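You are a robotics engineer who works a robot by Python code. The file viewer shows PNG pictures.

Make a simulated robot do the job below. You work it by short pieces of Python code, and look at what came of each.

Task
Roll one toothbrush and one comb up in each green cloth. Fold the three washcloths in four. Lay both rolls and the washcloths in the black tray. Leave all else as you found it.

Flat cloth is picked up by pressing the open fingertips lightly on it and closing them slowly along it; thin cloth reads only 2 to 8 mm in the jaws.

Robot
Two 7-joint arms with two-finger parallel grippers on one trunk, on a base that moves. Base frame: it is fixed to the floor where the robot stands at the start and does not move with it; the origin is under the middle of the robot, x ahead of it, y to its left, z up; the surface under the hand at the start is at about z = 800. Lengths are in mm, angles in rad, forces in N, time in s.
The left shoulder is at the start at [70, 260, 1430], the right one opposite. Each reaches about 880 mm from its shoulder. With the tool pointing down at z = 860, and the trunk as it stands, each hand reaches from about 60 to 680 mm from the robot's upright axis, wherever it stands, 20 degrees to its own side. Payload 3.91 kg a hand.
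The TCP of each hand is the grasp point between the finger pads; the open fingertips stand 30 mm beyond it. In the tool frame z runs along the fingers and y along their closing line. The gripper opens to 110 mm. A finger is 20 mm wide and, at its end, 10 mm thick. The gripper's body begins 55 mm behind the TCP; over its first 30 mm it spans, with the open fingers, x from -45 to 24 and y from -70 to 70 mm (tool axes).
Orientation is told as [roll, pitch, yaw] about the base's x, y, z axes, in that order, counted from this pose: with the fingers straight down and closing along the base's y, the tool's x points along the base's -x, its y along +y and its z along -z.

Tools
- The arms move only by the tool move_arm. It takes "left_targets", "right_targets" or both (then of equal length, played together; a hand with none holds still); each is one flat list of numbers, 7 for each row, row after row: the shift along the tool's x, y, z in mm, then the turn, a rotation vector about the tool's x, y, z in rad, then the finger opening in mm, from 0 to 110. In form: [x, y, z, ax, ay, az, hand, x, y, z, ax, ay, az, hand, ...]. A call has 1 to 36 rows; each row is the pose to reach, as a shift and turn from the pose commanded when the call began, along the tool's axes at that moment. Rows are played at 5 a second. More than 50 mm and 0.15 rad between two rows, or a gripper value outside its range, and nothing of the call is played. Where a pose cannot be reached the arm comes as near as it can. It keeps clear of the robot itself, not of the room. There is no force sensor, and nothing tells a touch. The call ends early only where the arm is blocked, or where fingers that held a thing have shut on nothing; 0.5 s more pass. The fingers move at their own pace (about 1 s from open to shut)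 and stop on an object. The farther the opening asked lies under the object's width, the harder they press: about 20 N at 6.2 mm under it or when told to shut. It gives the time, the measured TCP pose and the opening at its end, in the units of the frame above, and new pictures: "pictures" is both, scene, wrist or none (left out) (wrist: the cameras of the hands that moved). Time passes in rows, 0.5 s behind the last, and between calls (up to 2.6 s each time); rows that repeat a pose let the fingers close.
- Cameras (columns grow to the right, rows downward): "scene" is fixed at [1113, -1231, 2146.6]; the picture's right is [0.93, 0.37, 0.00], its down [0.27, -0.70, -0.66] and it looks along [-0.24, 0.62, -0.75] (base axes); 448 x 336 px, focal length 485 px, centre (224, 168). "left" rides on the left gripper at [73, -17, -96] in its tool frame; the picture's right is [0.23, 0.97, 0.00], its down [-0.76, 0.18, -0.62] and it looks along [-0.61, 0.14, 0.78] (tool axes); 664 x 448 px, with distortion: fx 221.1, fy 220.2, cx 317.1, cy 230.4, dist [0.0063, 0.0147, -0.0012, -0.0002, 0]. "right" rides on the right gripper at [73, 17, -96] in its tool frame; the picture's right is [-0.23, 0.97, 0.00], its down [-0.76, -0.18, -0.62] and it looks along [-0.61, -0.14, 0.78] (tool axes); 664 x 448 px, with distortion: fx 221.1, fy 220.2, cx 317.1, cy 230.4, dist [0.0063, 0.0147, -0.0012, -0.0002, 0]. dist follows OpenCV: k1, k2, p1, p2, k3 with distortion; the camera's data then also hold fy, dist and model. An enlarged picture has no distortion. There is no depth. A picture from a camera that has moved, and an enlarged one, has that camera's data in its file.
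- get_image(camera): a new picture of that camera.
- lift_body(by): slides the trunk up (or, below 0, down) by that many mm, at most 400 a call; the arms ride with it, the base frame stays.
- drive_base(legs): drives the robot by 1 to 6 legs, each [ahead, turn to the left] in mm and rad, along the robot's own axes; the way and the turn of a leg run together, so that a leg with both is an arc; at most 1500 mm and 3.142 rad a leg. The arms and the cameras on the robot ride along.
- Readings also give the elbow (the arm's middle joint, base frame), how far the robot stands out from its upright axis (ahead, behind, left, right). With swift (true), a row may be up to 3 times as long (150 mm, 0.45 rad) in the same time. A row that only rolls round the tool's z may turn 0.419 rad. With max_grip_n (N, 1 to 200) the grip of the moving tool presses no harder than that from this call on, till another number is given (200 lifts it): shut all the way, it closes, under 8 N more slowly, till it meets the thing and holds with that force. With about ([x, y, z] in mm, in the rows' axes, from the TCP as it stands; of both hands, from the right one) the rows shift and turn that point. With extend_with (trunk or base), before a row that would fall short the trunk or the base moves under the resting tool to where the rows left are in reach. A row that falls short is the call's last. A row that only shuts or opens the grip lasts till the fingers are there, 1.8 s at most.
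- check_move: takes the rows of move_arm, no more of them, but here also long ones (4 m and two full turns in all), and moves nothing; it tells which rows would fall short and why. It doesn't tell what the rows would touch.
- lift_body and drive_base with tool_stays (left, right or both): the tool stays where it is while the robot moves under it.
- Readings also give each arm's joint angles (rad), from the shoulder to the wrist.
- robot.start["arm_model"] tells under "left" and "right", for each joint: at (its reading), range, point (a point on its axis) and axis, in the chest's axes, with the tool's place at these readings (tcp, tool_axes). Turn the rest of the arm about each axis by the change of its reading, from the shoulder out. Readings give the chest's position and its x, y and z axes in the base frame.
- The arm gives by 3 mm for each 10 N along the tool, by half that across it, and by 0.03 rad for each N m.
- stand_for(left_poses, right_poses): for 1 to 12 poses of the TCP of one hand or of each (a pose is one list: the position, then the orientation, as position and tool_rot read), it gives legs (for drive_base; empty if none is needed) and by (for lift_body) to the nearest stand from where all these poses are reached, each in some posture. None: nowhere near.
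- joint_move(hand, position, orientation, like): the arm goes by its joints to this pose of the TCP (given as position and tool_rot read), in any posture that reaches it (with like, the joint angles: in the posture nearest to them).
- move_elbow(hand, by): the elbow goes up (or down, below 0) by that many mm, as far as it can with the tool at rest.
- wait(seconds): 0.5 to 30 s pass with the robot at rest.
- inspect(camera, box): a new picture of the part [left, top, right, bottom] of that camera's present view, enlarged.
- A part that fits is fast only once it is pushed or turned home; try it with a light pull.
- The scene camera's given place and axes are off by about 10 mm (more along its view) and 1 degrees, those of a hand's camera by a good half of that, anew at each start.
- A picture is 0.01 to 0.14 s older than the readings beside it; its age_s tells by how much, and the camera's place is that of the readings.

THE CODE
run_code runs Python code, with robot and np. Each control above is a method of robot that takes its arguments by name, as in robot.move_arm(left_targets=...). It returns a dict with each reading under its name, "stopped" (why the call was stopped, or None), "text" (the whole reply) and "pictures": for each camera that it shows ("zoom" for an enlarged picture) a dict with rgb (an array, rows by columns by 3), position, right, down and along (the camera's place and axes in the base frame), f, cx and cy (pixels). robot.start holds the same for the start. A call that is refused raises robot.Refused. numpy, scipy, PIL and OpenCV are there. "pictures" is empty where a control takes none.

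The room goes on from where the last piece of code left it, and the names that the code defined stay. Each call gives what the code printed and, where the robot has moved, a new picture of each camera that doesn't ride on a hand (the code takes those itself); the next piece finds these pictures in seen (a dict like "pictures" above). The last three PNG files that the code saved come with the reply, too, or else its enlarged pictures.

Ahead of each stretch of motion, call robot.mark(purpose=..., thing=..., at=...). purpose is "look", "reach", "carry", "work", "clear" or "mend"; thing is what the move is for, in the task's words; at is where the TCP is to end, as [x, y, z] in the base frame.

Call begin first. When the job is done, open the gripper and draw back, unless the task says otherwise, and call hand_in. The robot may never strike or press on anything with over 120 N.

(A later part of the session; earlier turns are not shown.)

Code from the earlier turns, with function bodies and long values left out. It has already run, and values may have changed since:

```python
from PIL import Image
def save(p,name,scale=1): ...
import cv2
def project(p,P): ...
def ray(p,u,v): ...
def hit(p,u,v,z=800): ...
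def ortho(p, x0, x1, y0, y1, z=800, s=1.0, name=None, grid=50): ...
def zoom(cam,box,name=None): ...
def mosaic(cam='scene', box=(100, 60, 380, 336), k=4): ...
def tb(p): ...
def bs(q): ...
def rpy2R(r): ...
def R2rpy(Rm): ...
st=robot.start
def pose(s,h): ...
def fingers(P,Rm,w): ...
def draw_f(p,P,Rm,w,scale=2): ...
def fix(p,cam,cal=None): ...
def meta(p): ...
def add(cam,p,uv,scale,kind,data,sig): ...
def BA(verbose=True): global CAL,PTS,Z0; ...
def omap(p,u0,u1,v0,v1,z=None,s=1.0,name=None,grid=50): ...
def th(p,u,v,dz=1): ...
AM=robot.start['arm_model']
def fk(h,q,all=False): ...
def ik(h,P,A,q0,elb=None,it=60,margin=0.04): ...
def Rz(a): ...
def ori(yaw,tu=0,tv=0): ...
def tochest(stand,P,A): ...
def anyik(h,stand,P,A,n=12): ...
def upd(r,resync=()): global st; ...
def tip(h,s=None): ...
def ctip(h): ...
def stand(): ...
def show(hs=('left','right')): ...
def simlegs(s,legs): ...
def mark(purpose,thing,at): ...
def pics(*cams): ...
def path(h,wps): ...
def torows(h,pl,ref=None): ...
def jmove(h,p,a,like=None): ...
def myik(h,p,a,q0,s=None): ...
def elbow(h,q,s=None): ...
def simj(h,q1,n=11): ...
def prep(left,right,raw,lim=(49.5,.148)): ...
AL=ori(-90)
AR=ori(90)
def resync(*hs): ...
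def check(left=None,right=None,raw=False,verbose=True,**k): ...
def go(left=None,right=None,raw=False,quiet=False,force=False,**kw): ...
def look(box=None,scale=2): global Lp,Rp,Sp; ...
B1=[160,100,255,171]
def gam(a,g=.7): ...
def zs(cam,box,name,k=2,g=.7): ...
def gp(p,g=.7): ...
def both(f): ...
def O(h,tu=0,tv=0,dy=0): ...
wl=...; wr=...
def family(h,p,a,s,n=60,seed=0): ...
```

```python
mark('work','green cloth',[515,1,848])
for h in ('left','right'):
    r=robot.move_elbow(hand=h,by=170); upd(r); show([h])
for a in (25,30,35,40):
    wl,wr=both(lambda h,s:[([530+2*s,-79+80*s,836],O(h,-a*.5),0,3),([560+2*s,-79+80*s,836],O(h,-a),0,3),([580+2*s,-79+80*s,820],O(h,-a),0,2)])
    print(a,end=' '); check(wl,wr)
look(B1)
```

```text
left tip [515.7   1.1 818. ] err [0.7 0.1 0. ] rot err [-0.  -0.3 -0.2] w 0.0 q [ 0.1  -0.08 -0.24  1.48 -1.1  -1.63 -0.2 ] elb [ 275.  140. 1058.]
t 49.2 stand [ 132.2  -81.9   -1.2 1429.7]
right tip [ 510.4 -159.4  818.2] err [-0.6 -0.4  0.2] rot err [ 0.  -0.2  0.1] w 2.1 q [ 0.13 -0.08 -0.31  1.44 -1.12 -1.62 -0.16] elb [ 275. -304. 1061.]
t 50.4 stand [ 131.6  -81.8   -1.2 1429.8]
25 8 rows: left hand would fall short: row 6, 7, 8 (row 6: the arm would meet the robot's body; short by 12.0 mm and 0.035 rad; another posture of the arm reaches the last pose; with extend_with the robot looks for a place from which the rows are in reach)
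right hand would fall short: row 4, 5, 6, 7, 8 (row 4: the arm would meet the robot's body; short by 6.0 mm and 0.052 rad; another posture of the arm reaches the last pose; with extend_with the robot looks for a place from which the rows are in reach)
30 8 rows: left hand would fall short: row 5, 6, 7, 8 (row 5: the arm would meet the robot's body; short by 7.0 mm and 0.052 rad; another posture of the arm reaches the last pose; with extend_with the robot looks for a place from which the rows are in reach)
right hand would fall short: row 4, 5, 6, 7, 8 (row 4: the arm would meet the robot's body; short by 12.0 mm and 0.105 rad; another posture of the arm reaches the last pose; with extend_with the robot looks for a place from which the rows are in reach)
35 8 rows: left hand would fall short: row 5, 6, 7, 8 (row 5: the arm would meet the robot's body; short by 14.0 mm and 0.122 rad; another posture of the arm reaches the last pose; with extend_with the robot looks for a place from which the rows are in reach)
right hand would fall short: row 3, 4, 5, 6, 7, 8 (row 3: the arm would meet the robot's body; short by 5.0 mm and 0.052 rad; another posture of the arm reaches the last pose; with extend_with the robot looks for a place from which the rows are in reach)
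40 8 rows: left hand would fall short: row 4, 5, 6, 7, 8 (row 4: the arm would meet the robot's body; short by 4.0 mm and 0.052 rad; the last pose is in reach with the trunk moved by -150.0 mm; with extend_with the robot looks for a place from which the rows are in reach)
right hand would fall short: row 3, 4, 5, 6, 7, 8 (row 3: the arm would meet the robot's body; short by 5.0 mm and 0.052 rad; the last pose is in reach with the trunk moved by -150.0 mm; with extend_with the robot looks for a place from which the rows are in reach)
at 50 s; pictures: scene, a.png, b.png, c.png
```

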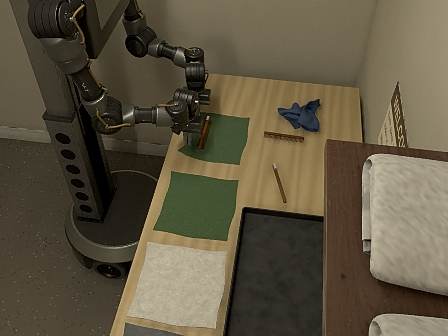

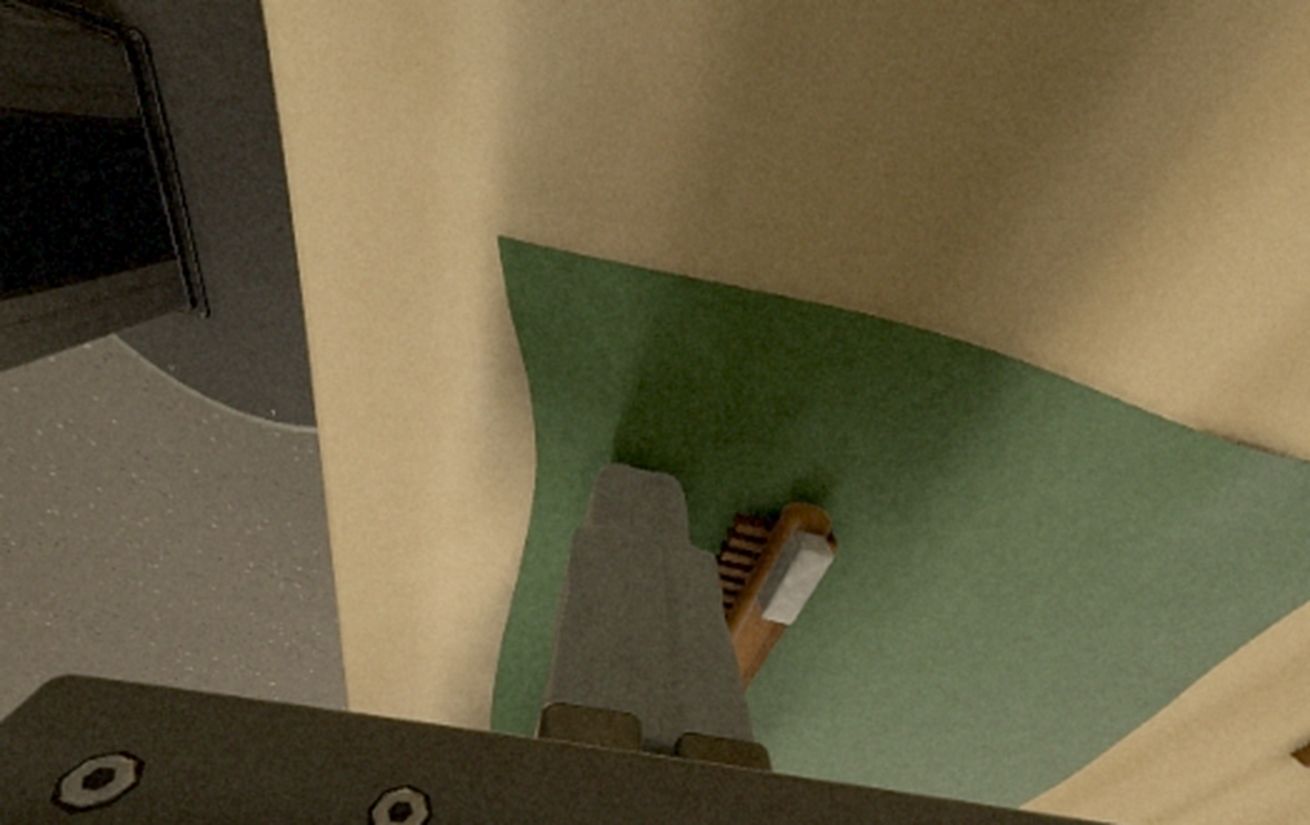

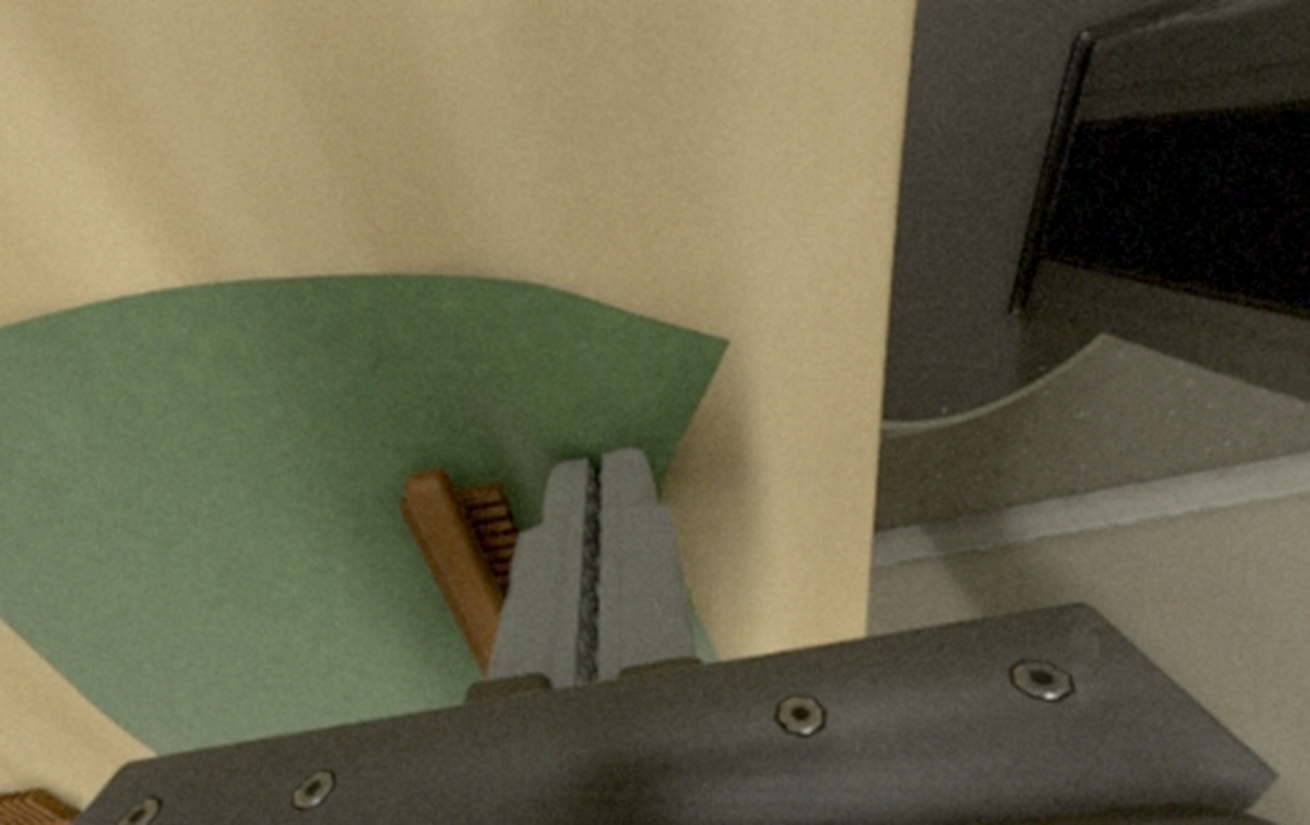

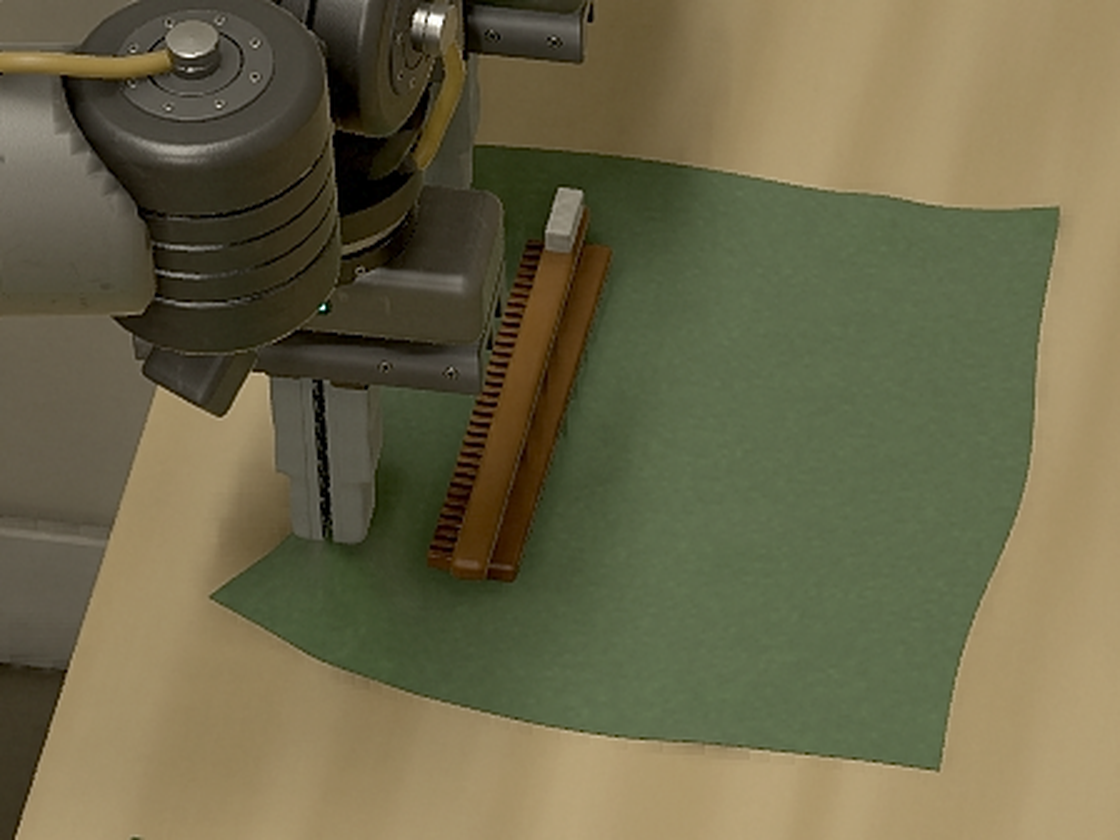

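```python
def selfmotion(h,p,a,q,s=None,step=.08,n=80,sgn=1):
    s=s or stand(); q=np.array(q,float); q,_=myik(h,p,a,q,s); out=[q]; lo,hi=np.array(AM[h]['range']).T; prev=None
    for i in range(n):
        P,A,pts,axs=fk(h,q,True); J=np.r_[np.cross(axs,P-pts).T/300,axs.T]
        nv=np.linalg.svd(J)[2][-1]
        if prev is None: nv=nv*np.sign(nv[2])*-sgn
        elif nv@prev<0: nv=-nv
        prev=nv; q2=q+step*nv
        if (q2<lo+.04).any() or (q2>hi-.04).any(): break
        q,_=myik(h,p,a,q2,s); out.append(q)
    return out
for q in selfmotion('left',*ctip('left'),st['left_joint angles'])[::4]: print(q.round(2),elbow('left',q).round())
```

```text
[ 0.1  -0.08 -0.23  1.48 -1.1  -1.63 -0.21] [ 274.  138. 1058.]
[ 0.07 -0.07 -0.28  1.52 -0.86 -1.63 -0.41] [ 262.  142. 1056.]
[ 0.05 -0.05 -0.33  1.56 -0.61 -1.63 -0.6 ] [ 253.  147. 1054.]
[ 0.03 -0.03 -0.4   1.58 -0.36 -1.62 -0.79] [ 247.  151. 1053.]
[ 0.03 -0.02 -0.47  1.59 -0.11 -1.62 -0.97] [ 245.  154. 1053.]
[ 0.03 -0.01 -0.54  1.59  0.14 -1.62 -1.15] [ 246.  156. 1053.]
[ 0.05 -0.01 -0.6   1.58  0.39 -1.62 -1.34] [ 250.  155. 1053.]
[ 0.07 -0.01 -0.67  1.55  0.64 -1.63 -1.53] [ 257.  152. 1054.]
[ 0.09 -0.02 -0.72  1.52  0.89 -1.63 -1.72] [ 265.  146. 1056.]
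[ 0.12 -0.04 -0.76  1.48  1.13 -1.63 -1.92] [ 275.  137. 1058.]
[ 0.15 -0.08 -0.77  1.42  1.35 -1.62 -2.13] [ 285.  124. 1062.]
at 50 s; pictures: none, as the robot has not moved
```

```python
mark('work','green cloth',[560,1,868])
wl,wr=both(lambda h,s:[([527+2*s,-79+80*s,835],O(h,-4),0,2),([555+2*s,-79+80*s,840],O(h,-9),0,3)])
go(wl,wr)
look(B1)
```

```text
left tip [556.9   0.9 840.5] err [-0.1 -0.1  0.5] rot err [-0.  -0.2 -0.2] w 0.0 q [ 0.18 -0.16 -0.22  1.41 -0.34 -1.79 -0.96] elb [ 302.  108. 1069.]
right tip [ 552.  -158.7  840.3] err [-1.   0.3  0.3] rot err [ 0.  -0.   0.1] w 2.1 q [ 0.2  -0.14 -0.43  1.38  0.12 -1.78 -1.26] elb [ 301. -280. 1071.]
t 54.2 stand [ 131.2  -81.8   -1.2 1429.9]
wall s 17.2
at 54 s; pictures: scene, a.png, b.png, c.png
```

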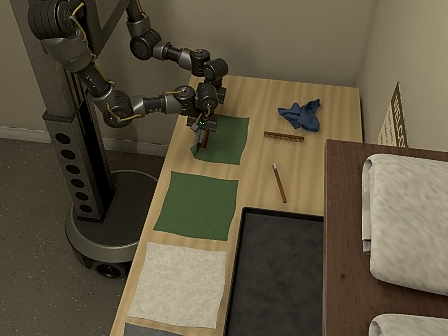

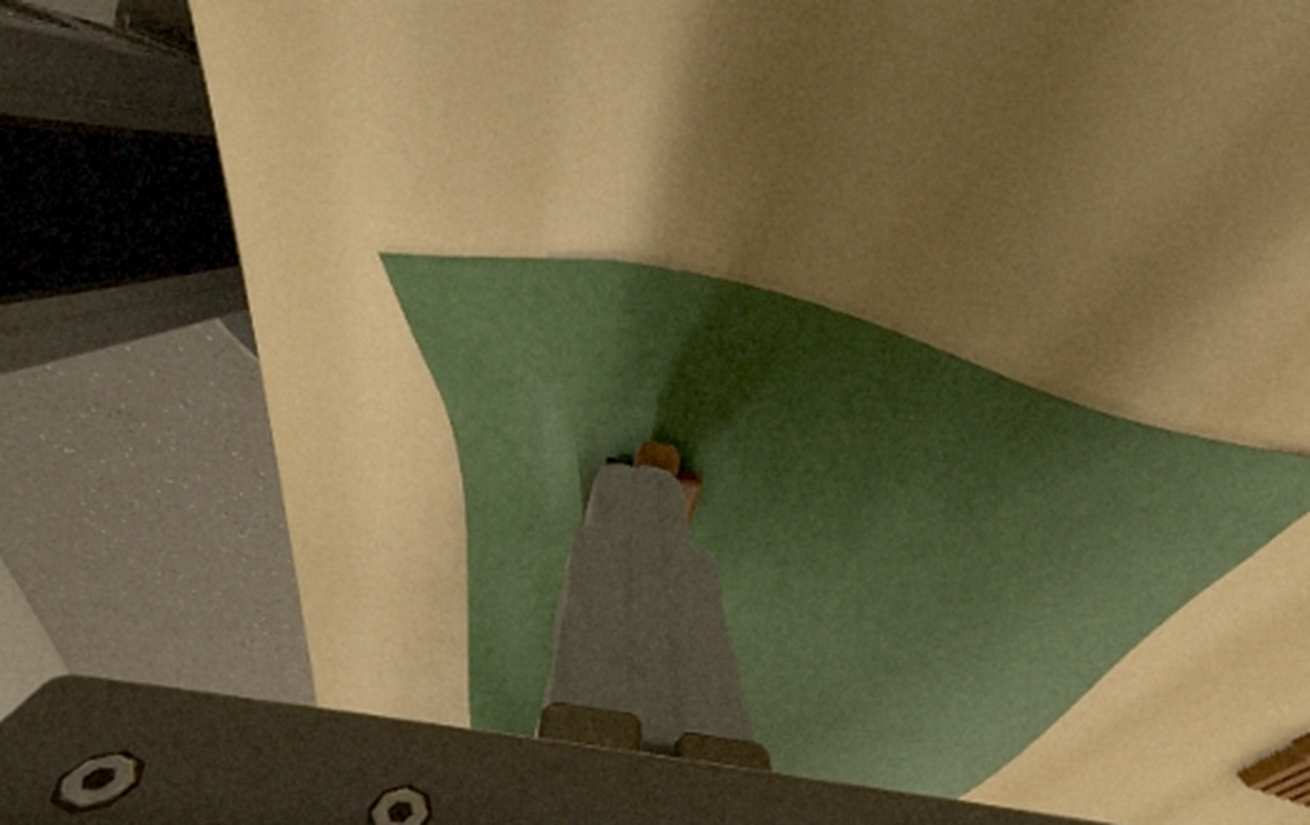

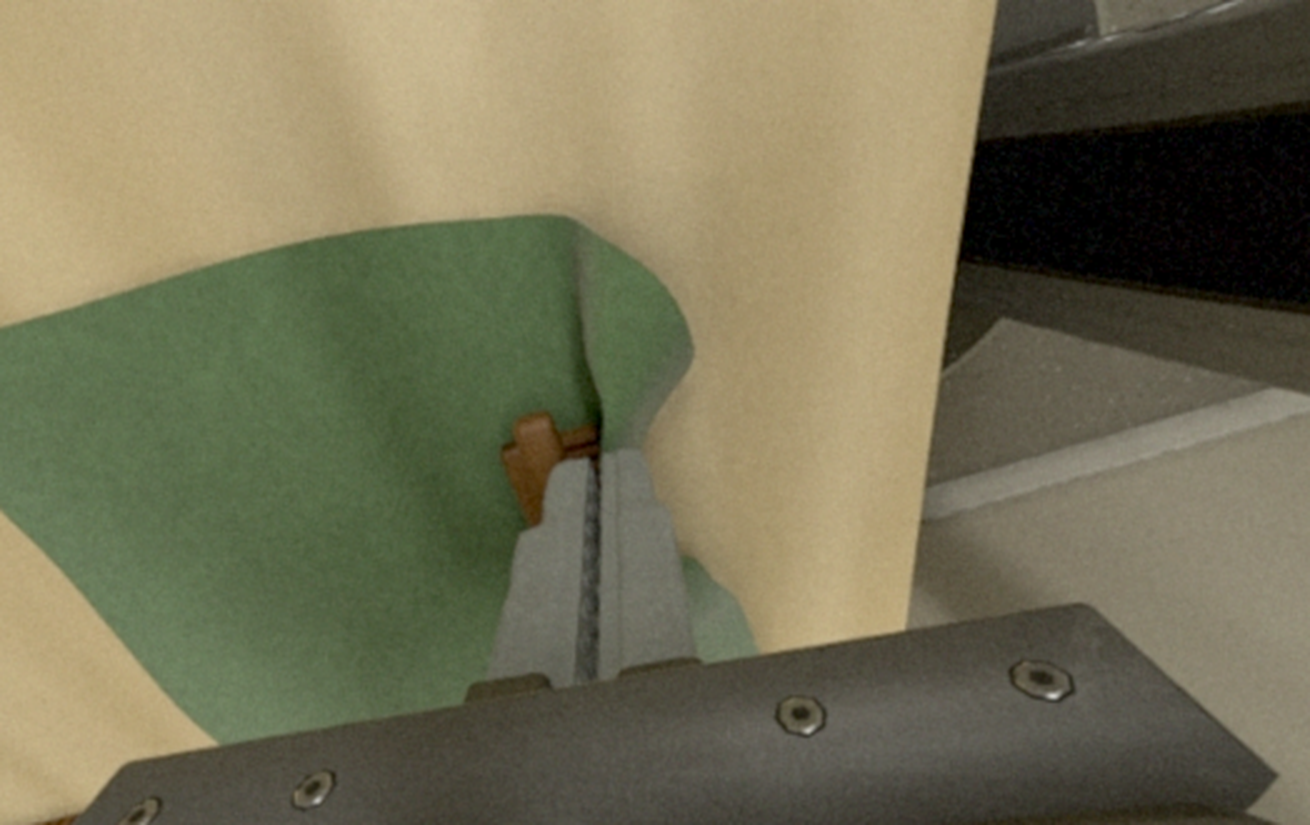

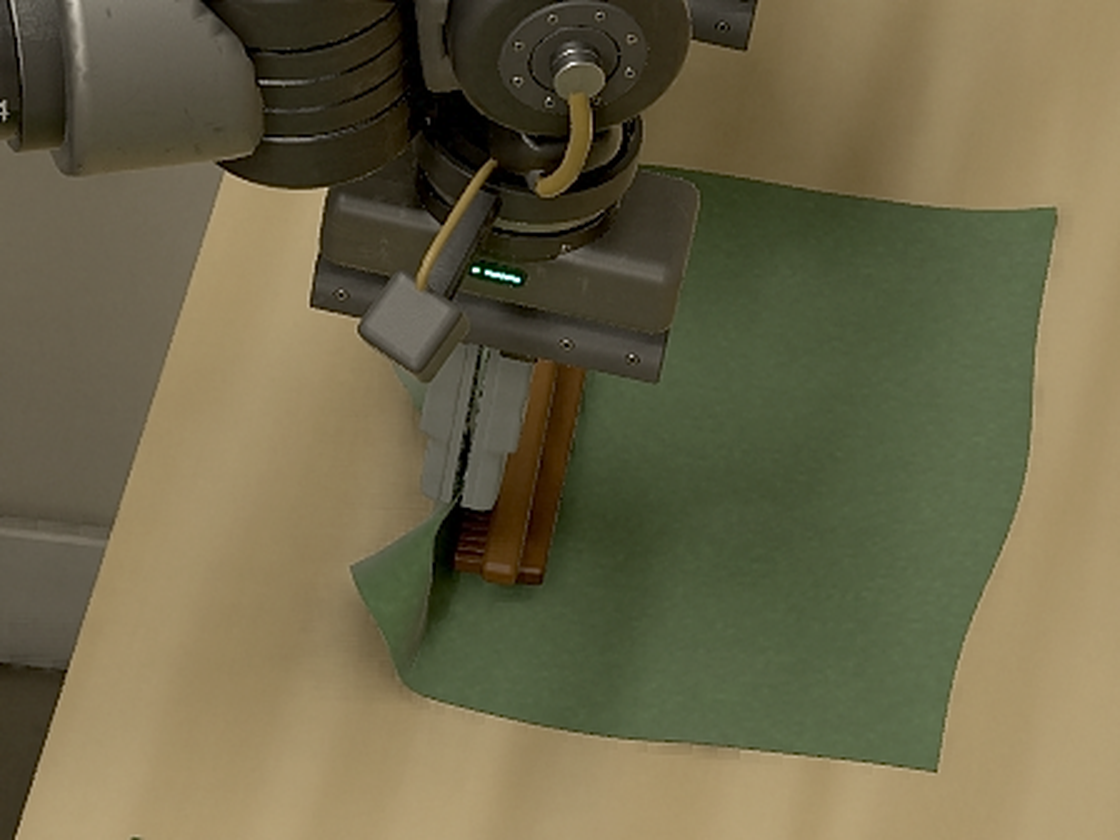

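```python
omap(gp(fix(Lp,'left')),440,640,-120,100,z=801,s=5,name='a.png',grid=10)
omap(gp(fix(Rp,'right')),440,640,-260,-40,z=801,s=5,name='b.png',grid=10)
```

```text
at 54 s; pictures: a.png, b.png
```

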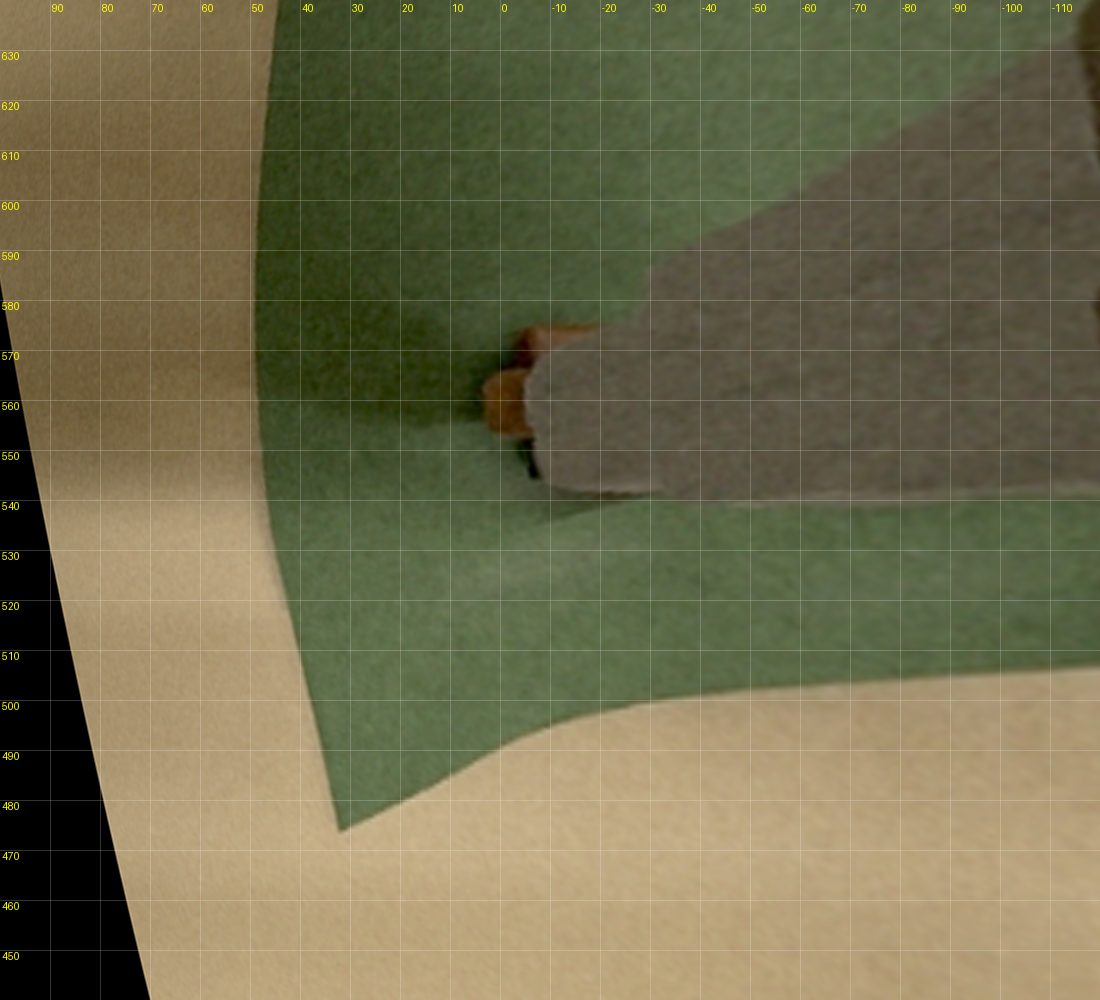

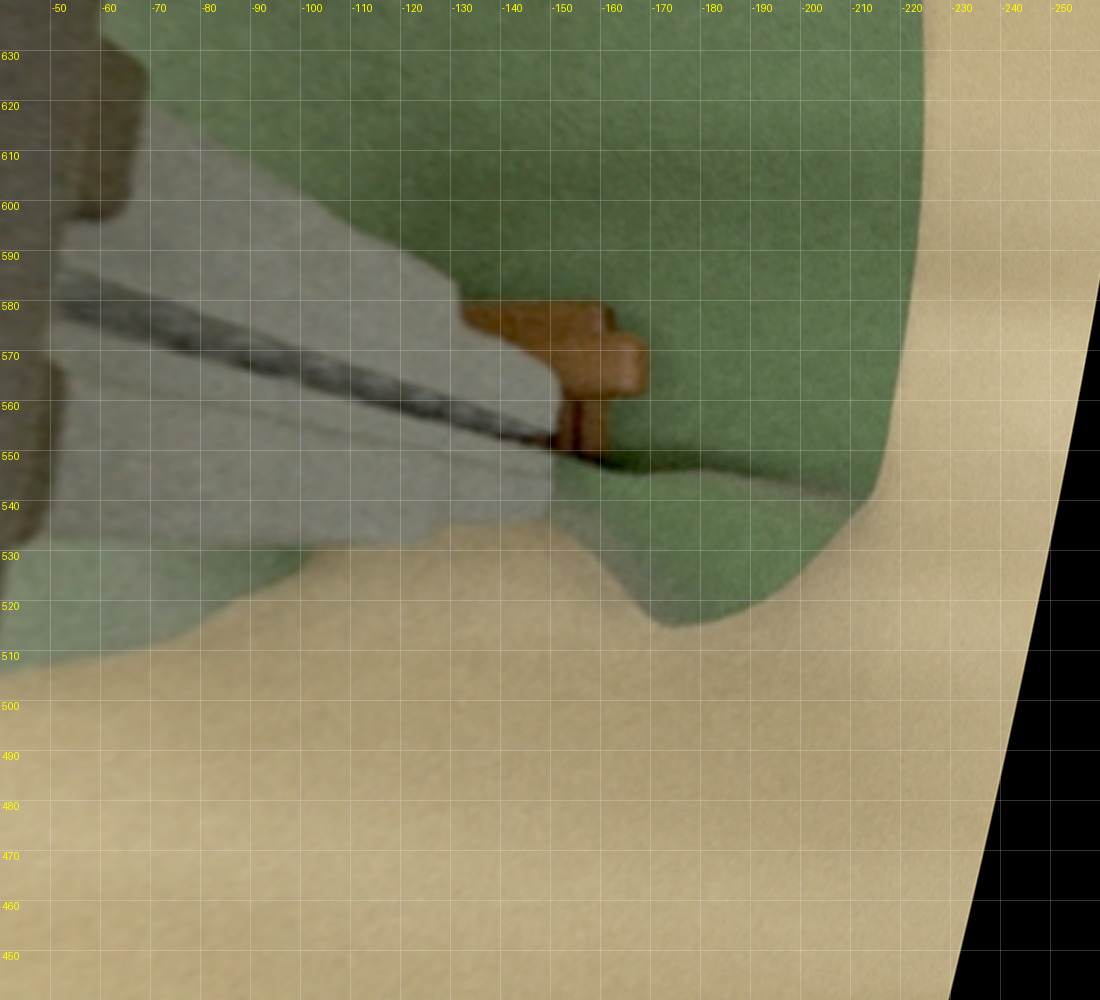

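```python
def zc(cam,box,name,k=2):
    z=zoom(cam,box); lab=cv2.cvtColor(z['rgb'],cv2.COLOR_RGB2LAB); l=cv2.bilateralFilter(lab[...,0],7,12,3)
    lab[...,0]=cv2.createCLAHE(3,(3,3)).apply(l); a=cv2.cvtColor(lab,cv2.COLOR_LAB2RGB)
    Image.fromarray(a).resize((int(a.shape[1]*k),int(a.shape[0]*k)),Image.LANCZOS).save(name); return z
zc('left',[190,80,430,300],'a.png'); zc('right',[240,70,420,290],'b.png'); zc('scene',[178,125,220,165],'c.png',2.5);
```

```text
at 54 s; pictures: a.png, b.png, c.png
```

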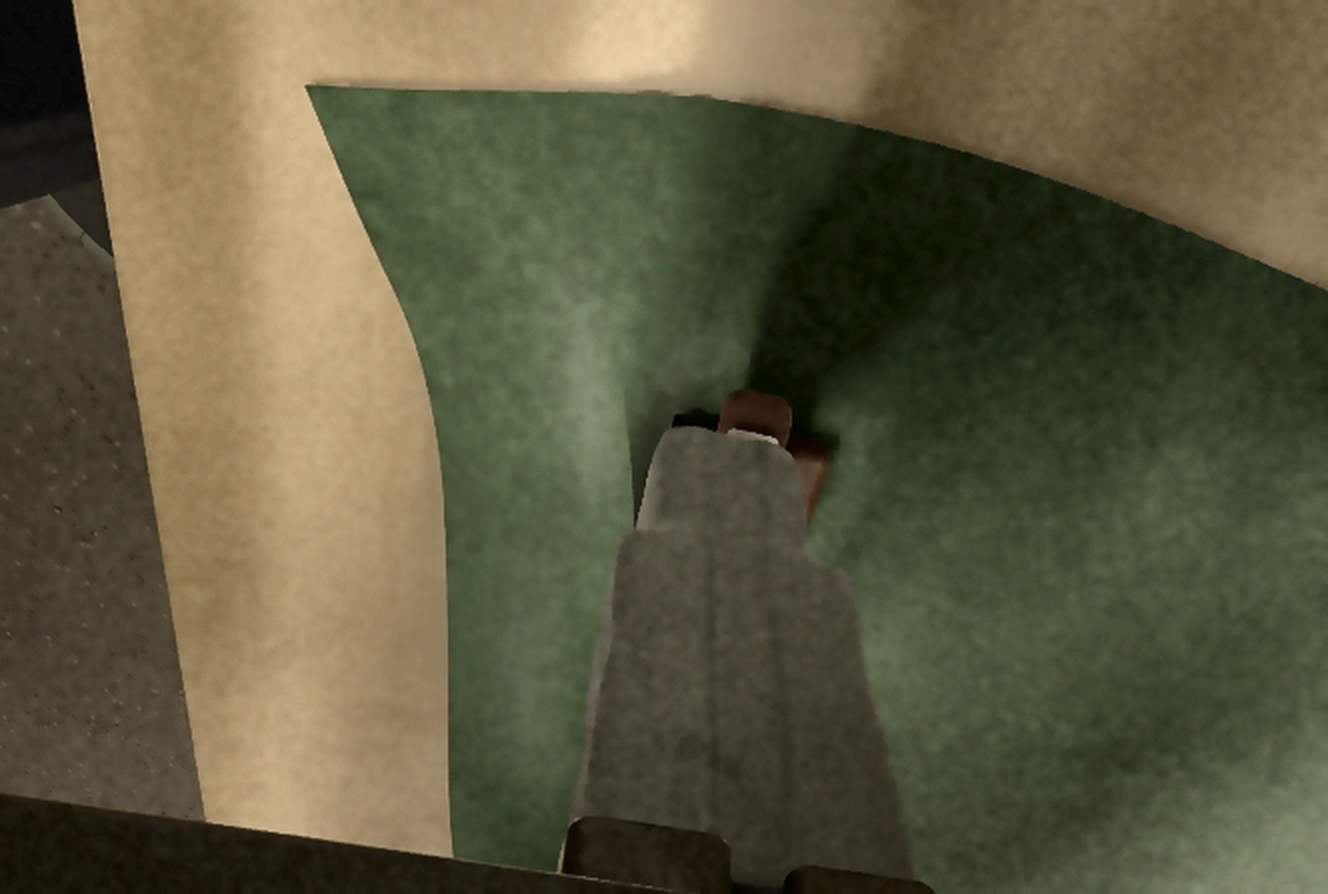

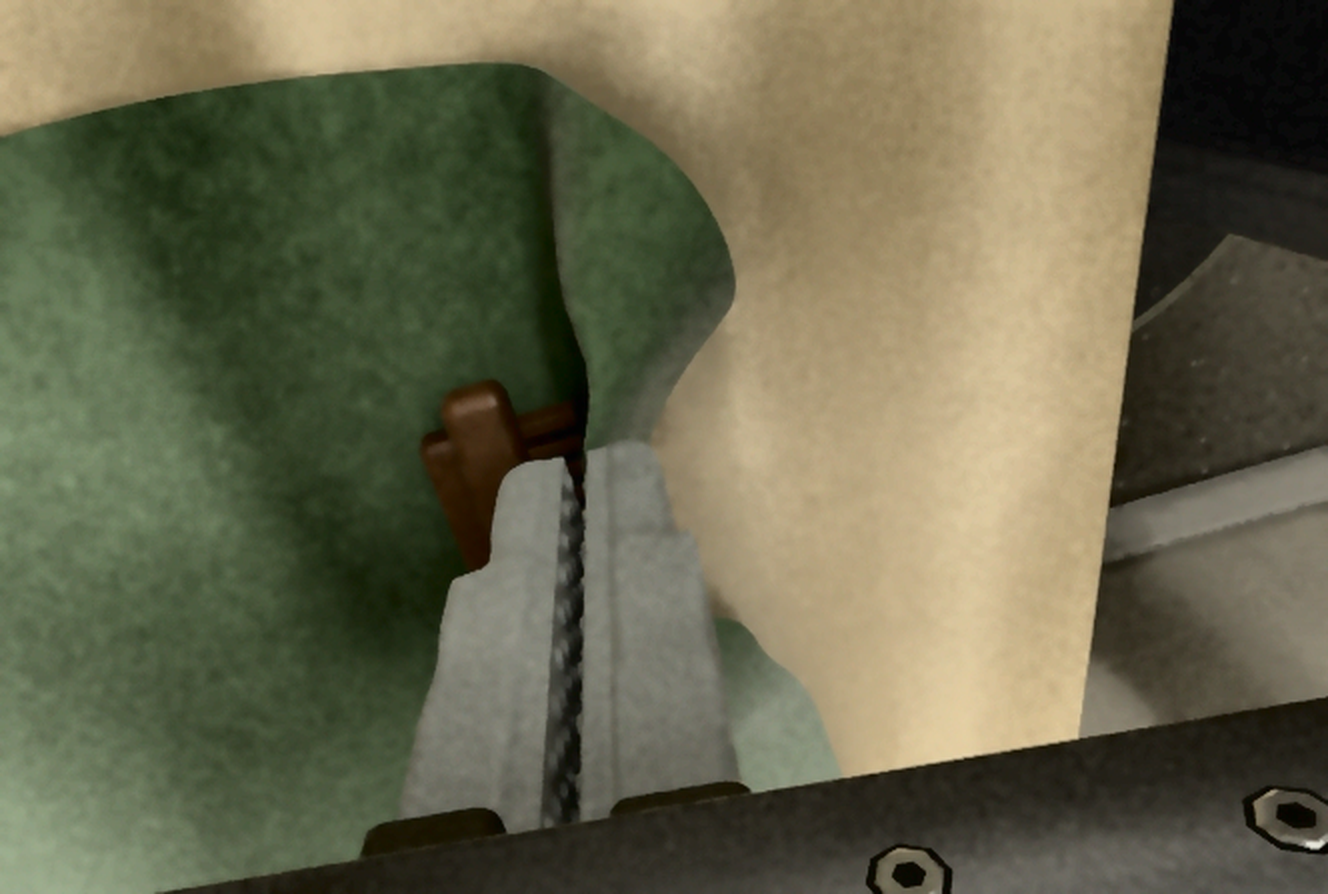

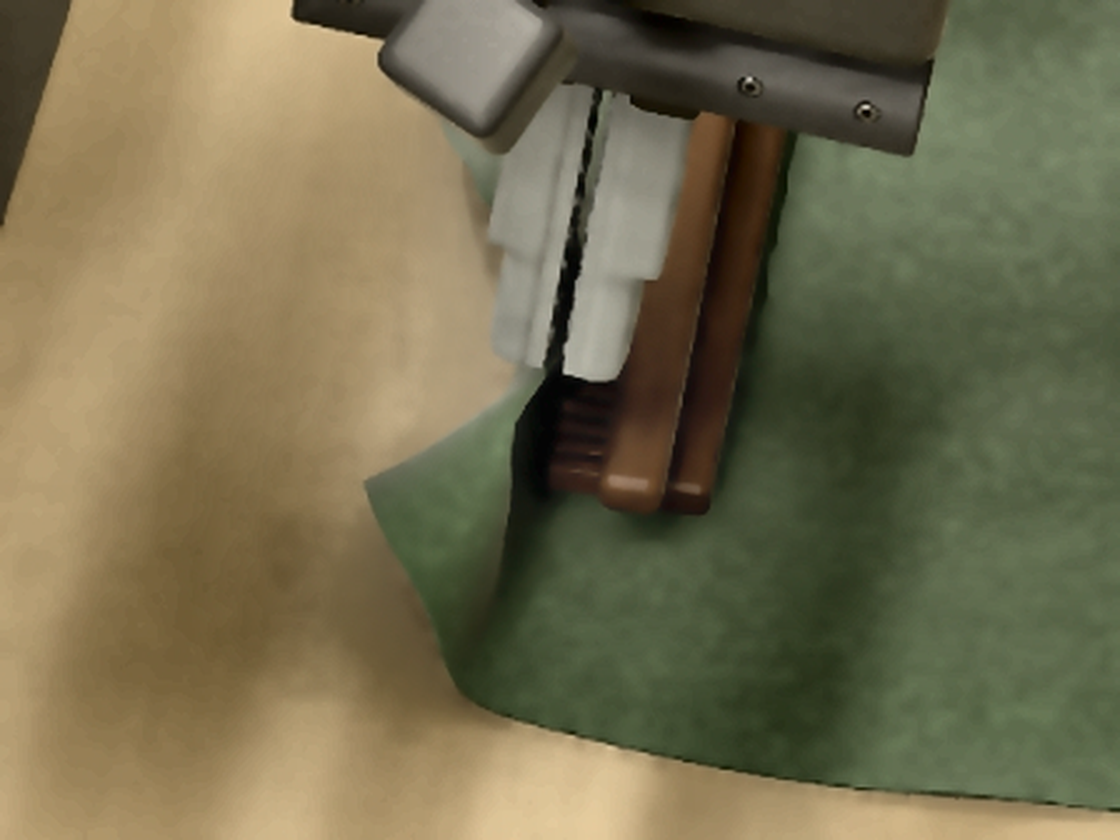

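```python
mark('mend','green cloth',[516,14,830])
A=O('left',0,0,14); g=[516,14,800.2]
go(left=[([530,12,836],O('left',-3,0,9),40,2),([517,14,815],A,50,2),(g,A,50,2),(g,A,50,1),([516,14,800.4],A,18,5),([516,14,802],A,0,3),([516,14,802],A,0,1)])
look(B1)
```

```text
left tip [516.6  13.5 802.7] err [ 0.6 -0.5  0.7] rot err [-0.1 -0.   0.2] w 2.1 q [ 0.02 -0.01 -0.41  1.55 -0.23 -1.57 -0.66] elb [ 244.  159. 1053.]
t 59.0 stand [ 131.5  -81.8   -1.2 1429.9]
wall s 23.4
at 59 s; pictures: scene, a.png, b.png, c.png
```

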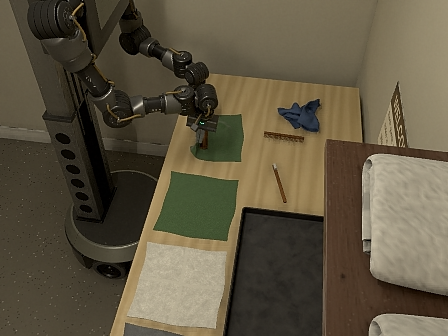

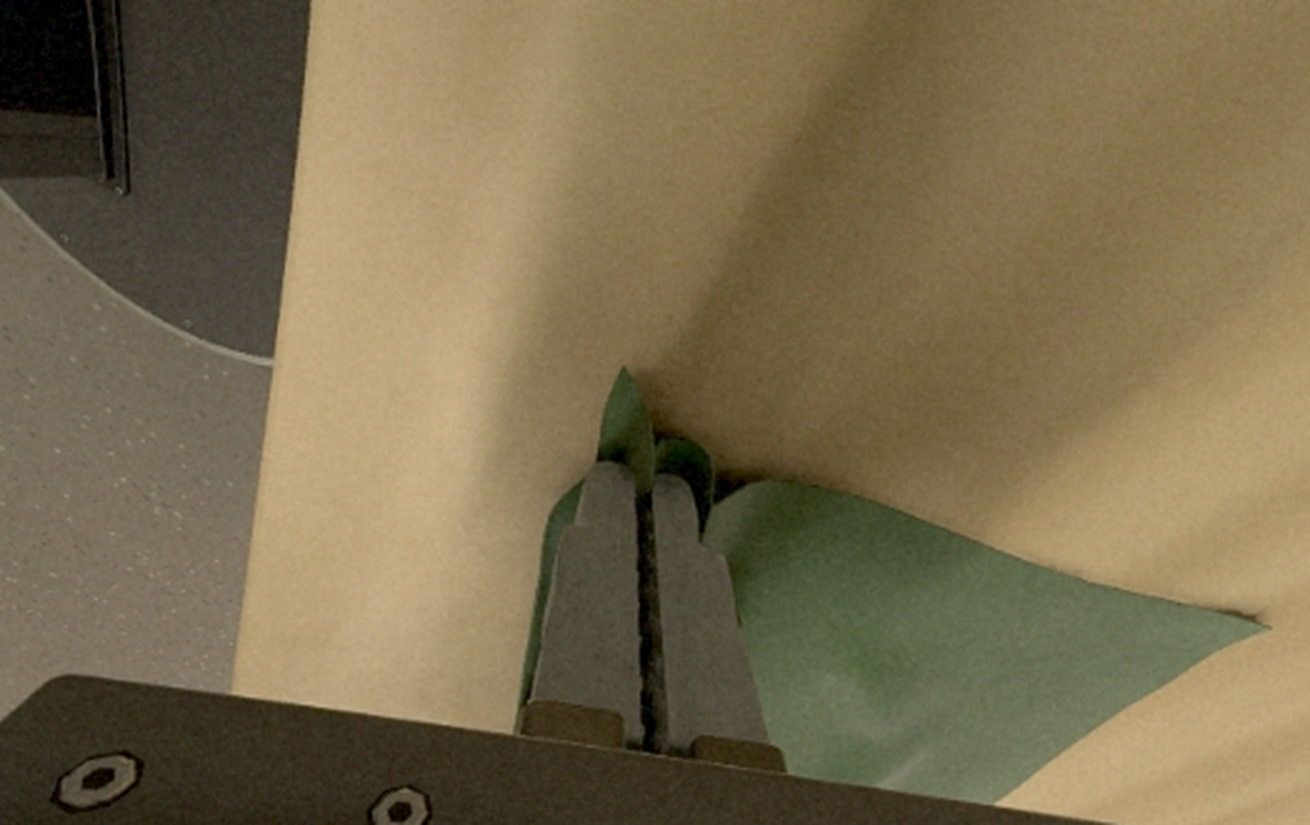

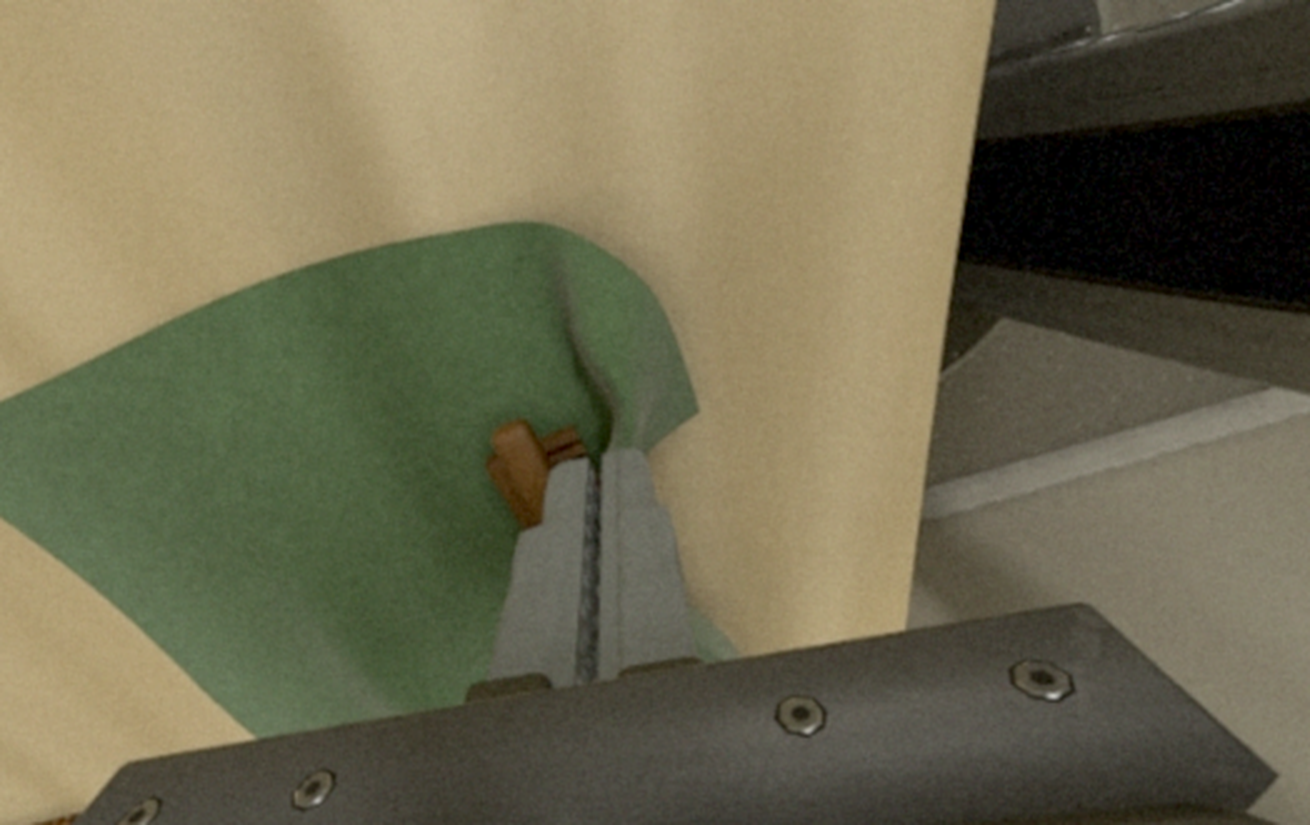

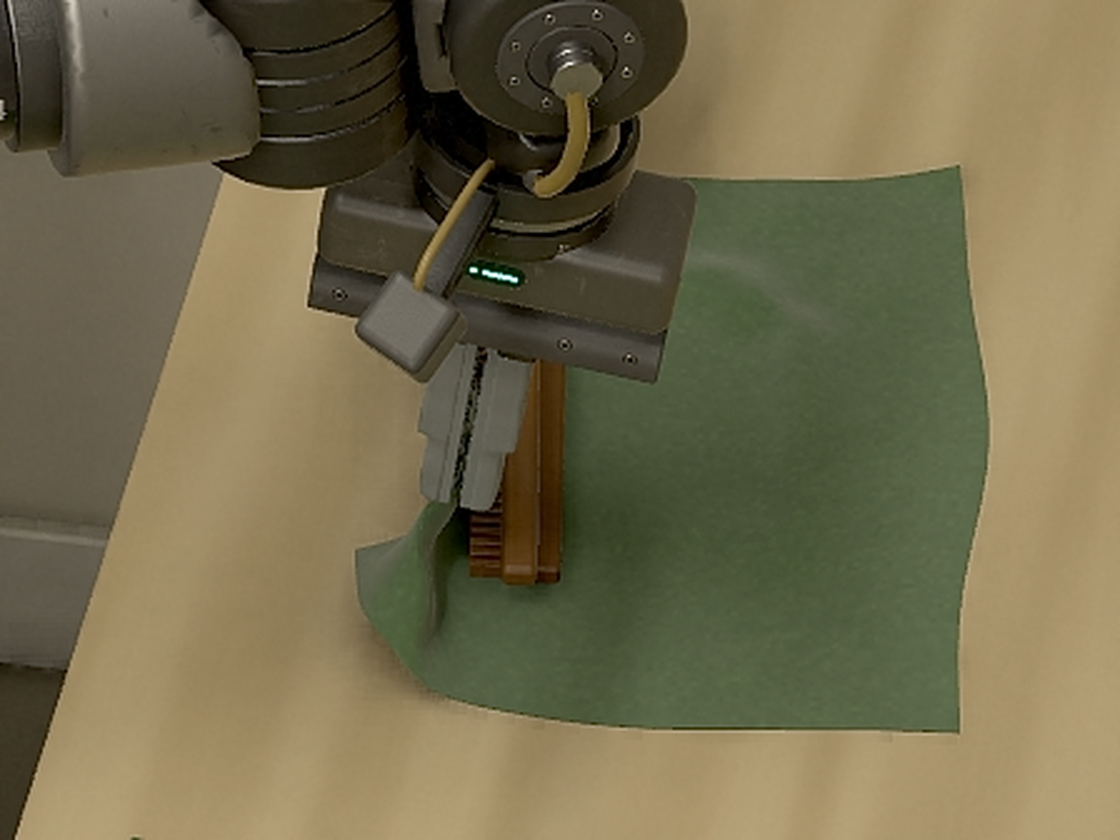

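```python
omap(gp(fix(Lp,'left')),440,760,-150,120,z=801,s=3,name='a.png',grid=10)
omap(gp(fix(Sp,'scene')),440,760,-260,120,z=801,s=3,name='b.png',grid=10)
zc('left',[240,110,480,330],'c.png');
```

```text
at 59 s; pictures: a.png, b.png, c.png
```

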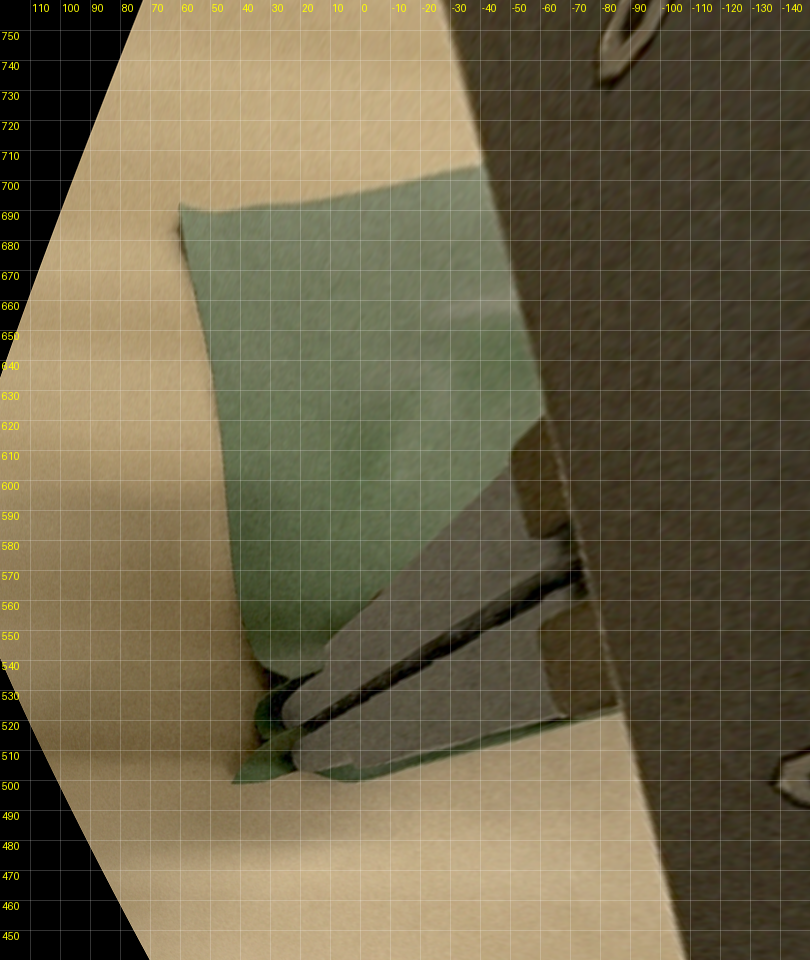

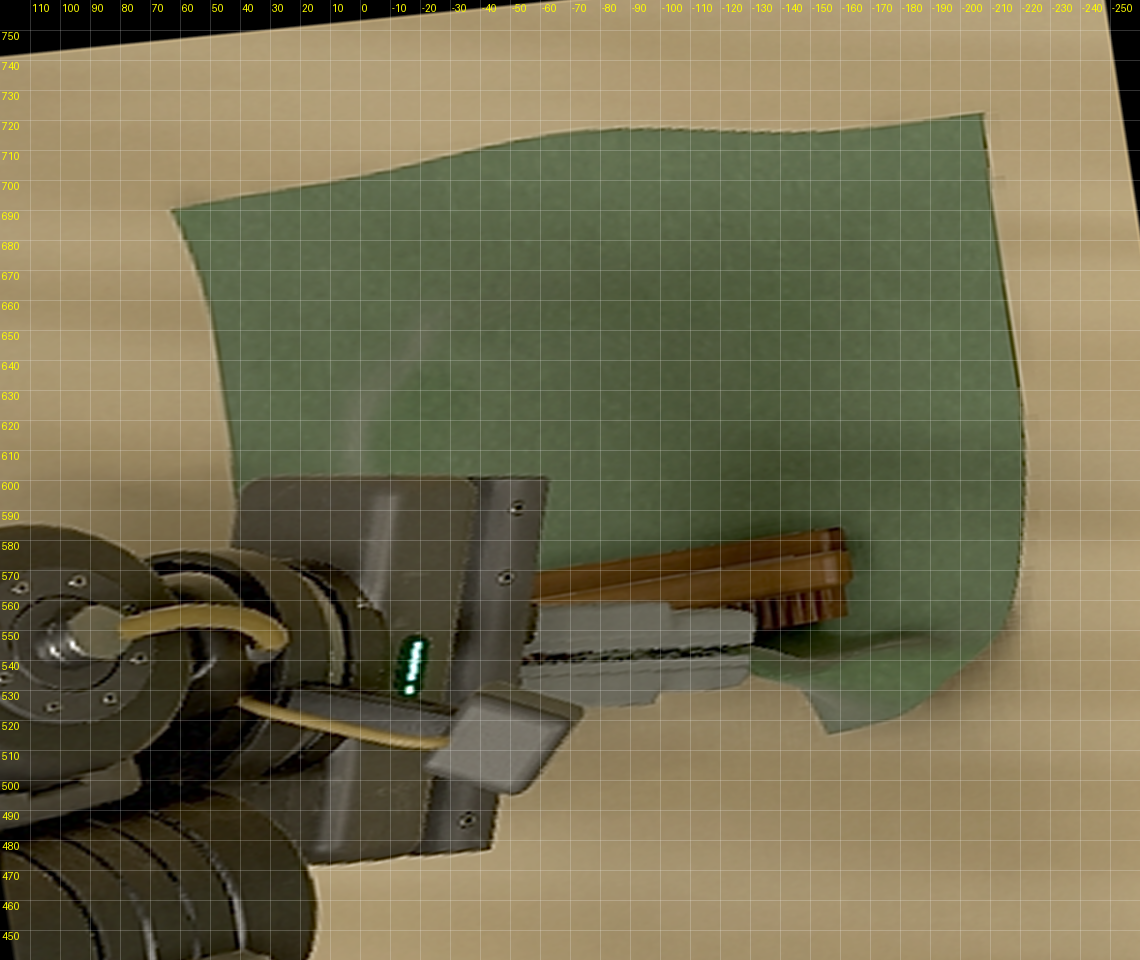

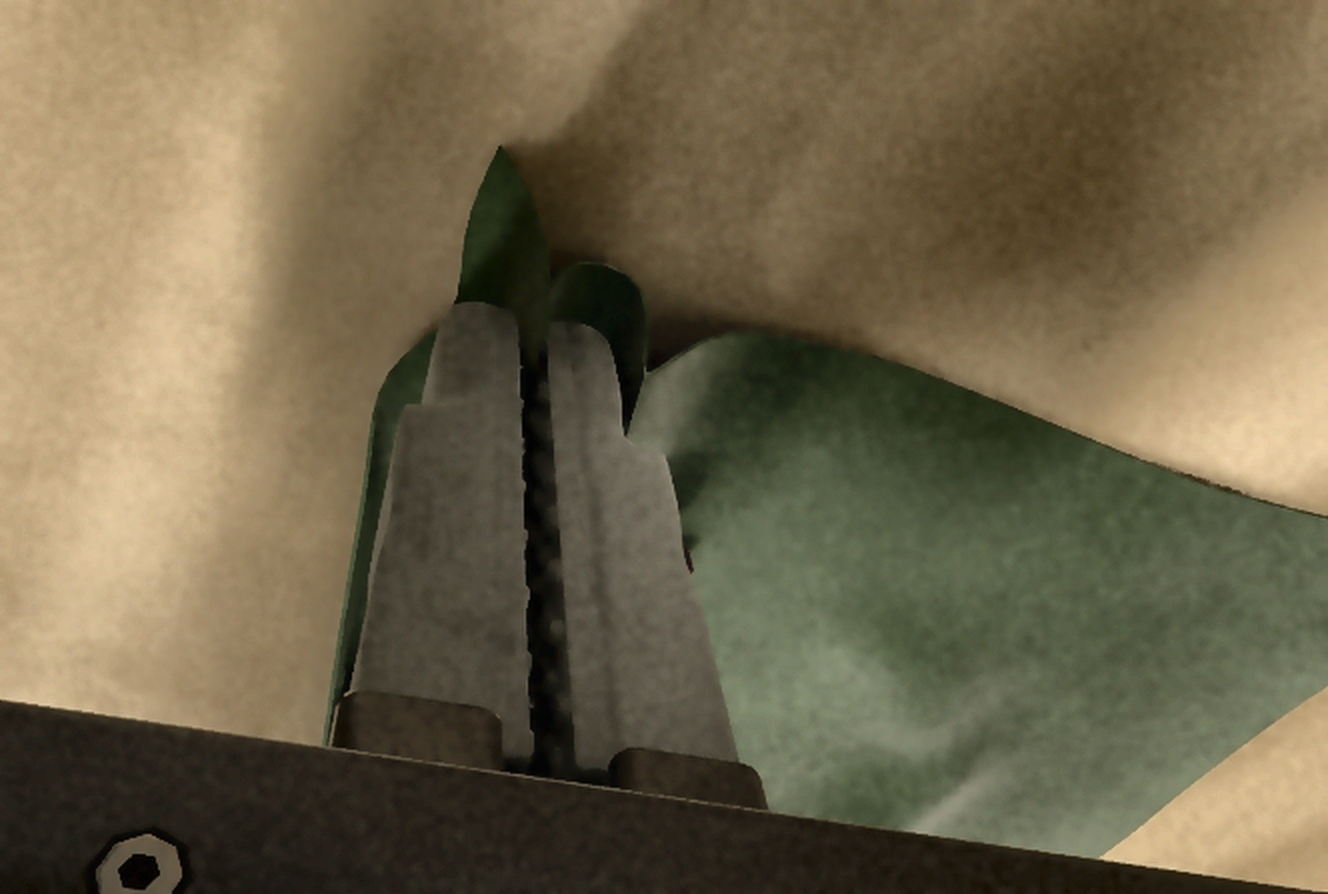

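```python
mark('work','green cloth',[568,16,864])
wl=[([518,15,822],O('left',-2,0,12),0,2),([535,16,840],O('left',-5,0,9),0,2),([568,16,836],O('left',-9,0,6),0,3)]
wr=[([552,-159,840],O('right',-9,0,1),0,2),([556,-158,841],O('right',-9,0,3),0,2),([585,-157,836],O('right',-9,0,6),0,3)]
go(wl,wr)
look(B1)
```

```text
7 rows: right hand would fall short: row 5, 6, 7 (row 5: the arm would meet the robot's body; short by 8.0 mm and 0.035 rad; another posture of the arm reaches the last pose; with extend_with the robot looks for a place from which the rows are in reach)
Traceback (most recent call last):
  File "code41", line 5, in <module>
    go(wl,wr)
    ~~^^^^^^^
  File "code25", line 16, in go
    check(pls.get('left'),pls.get('right'),True); raise RuntimeError('not in reach, nothing moved')
                                                  ^^^^^^^^^^^^^^^^^^^^^^^^^^^^^^^^^^^^^^^^^^^^^^^^^
RuntimeError: not in reach, nothing moved
at 59 s; pictures: scene
```

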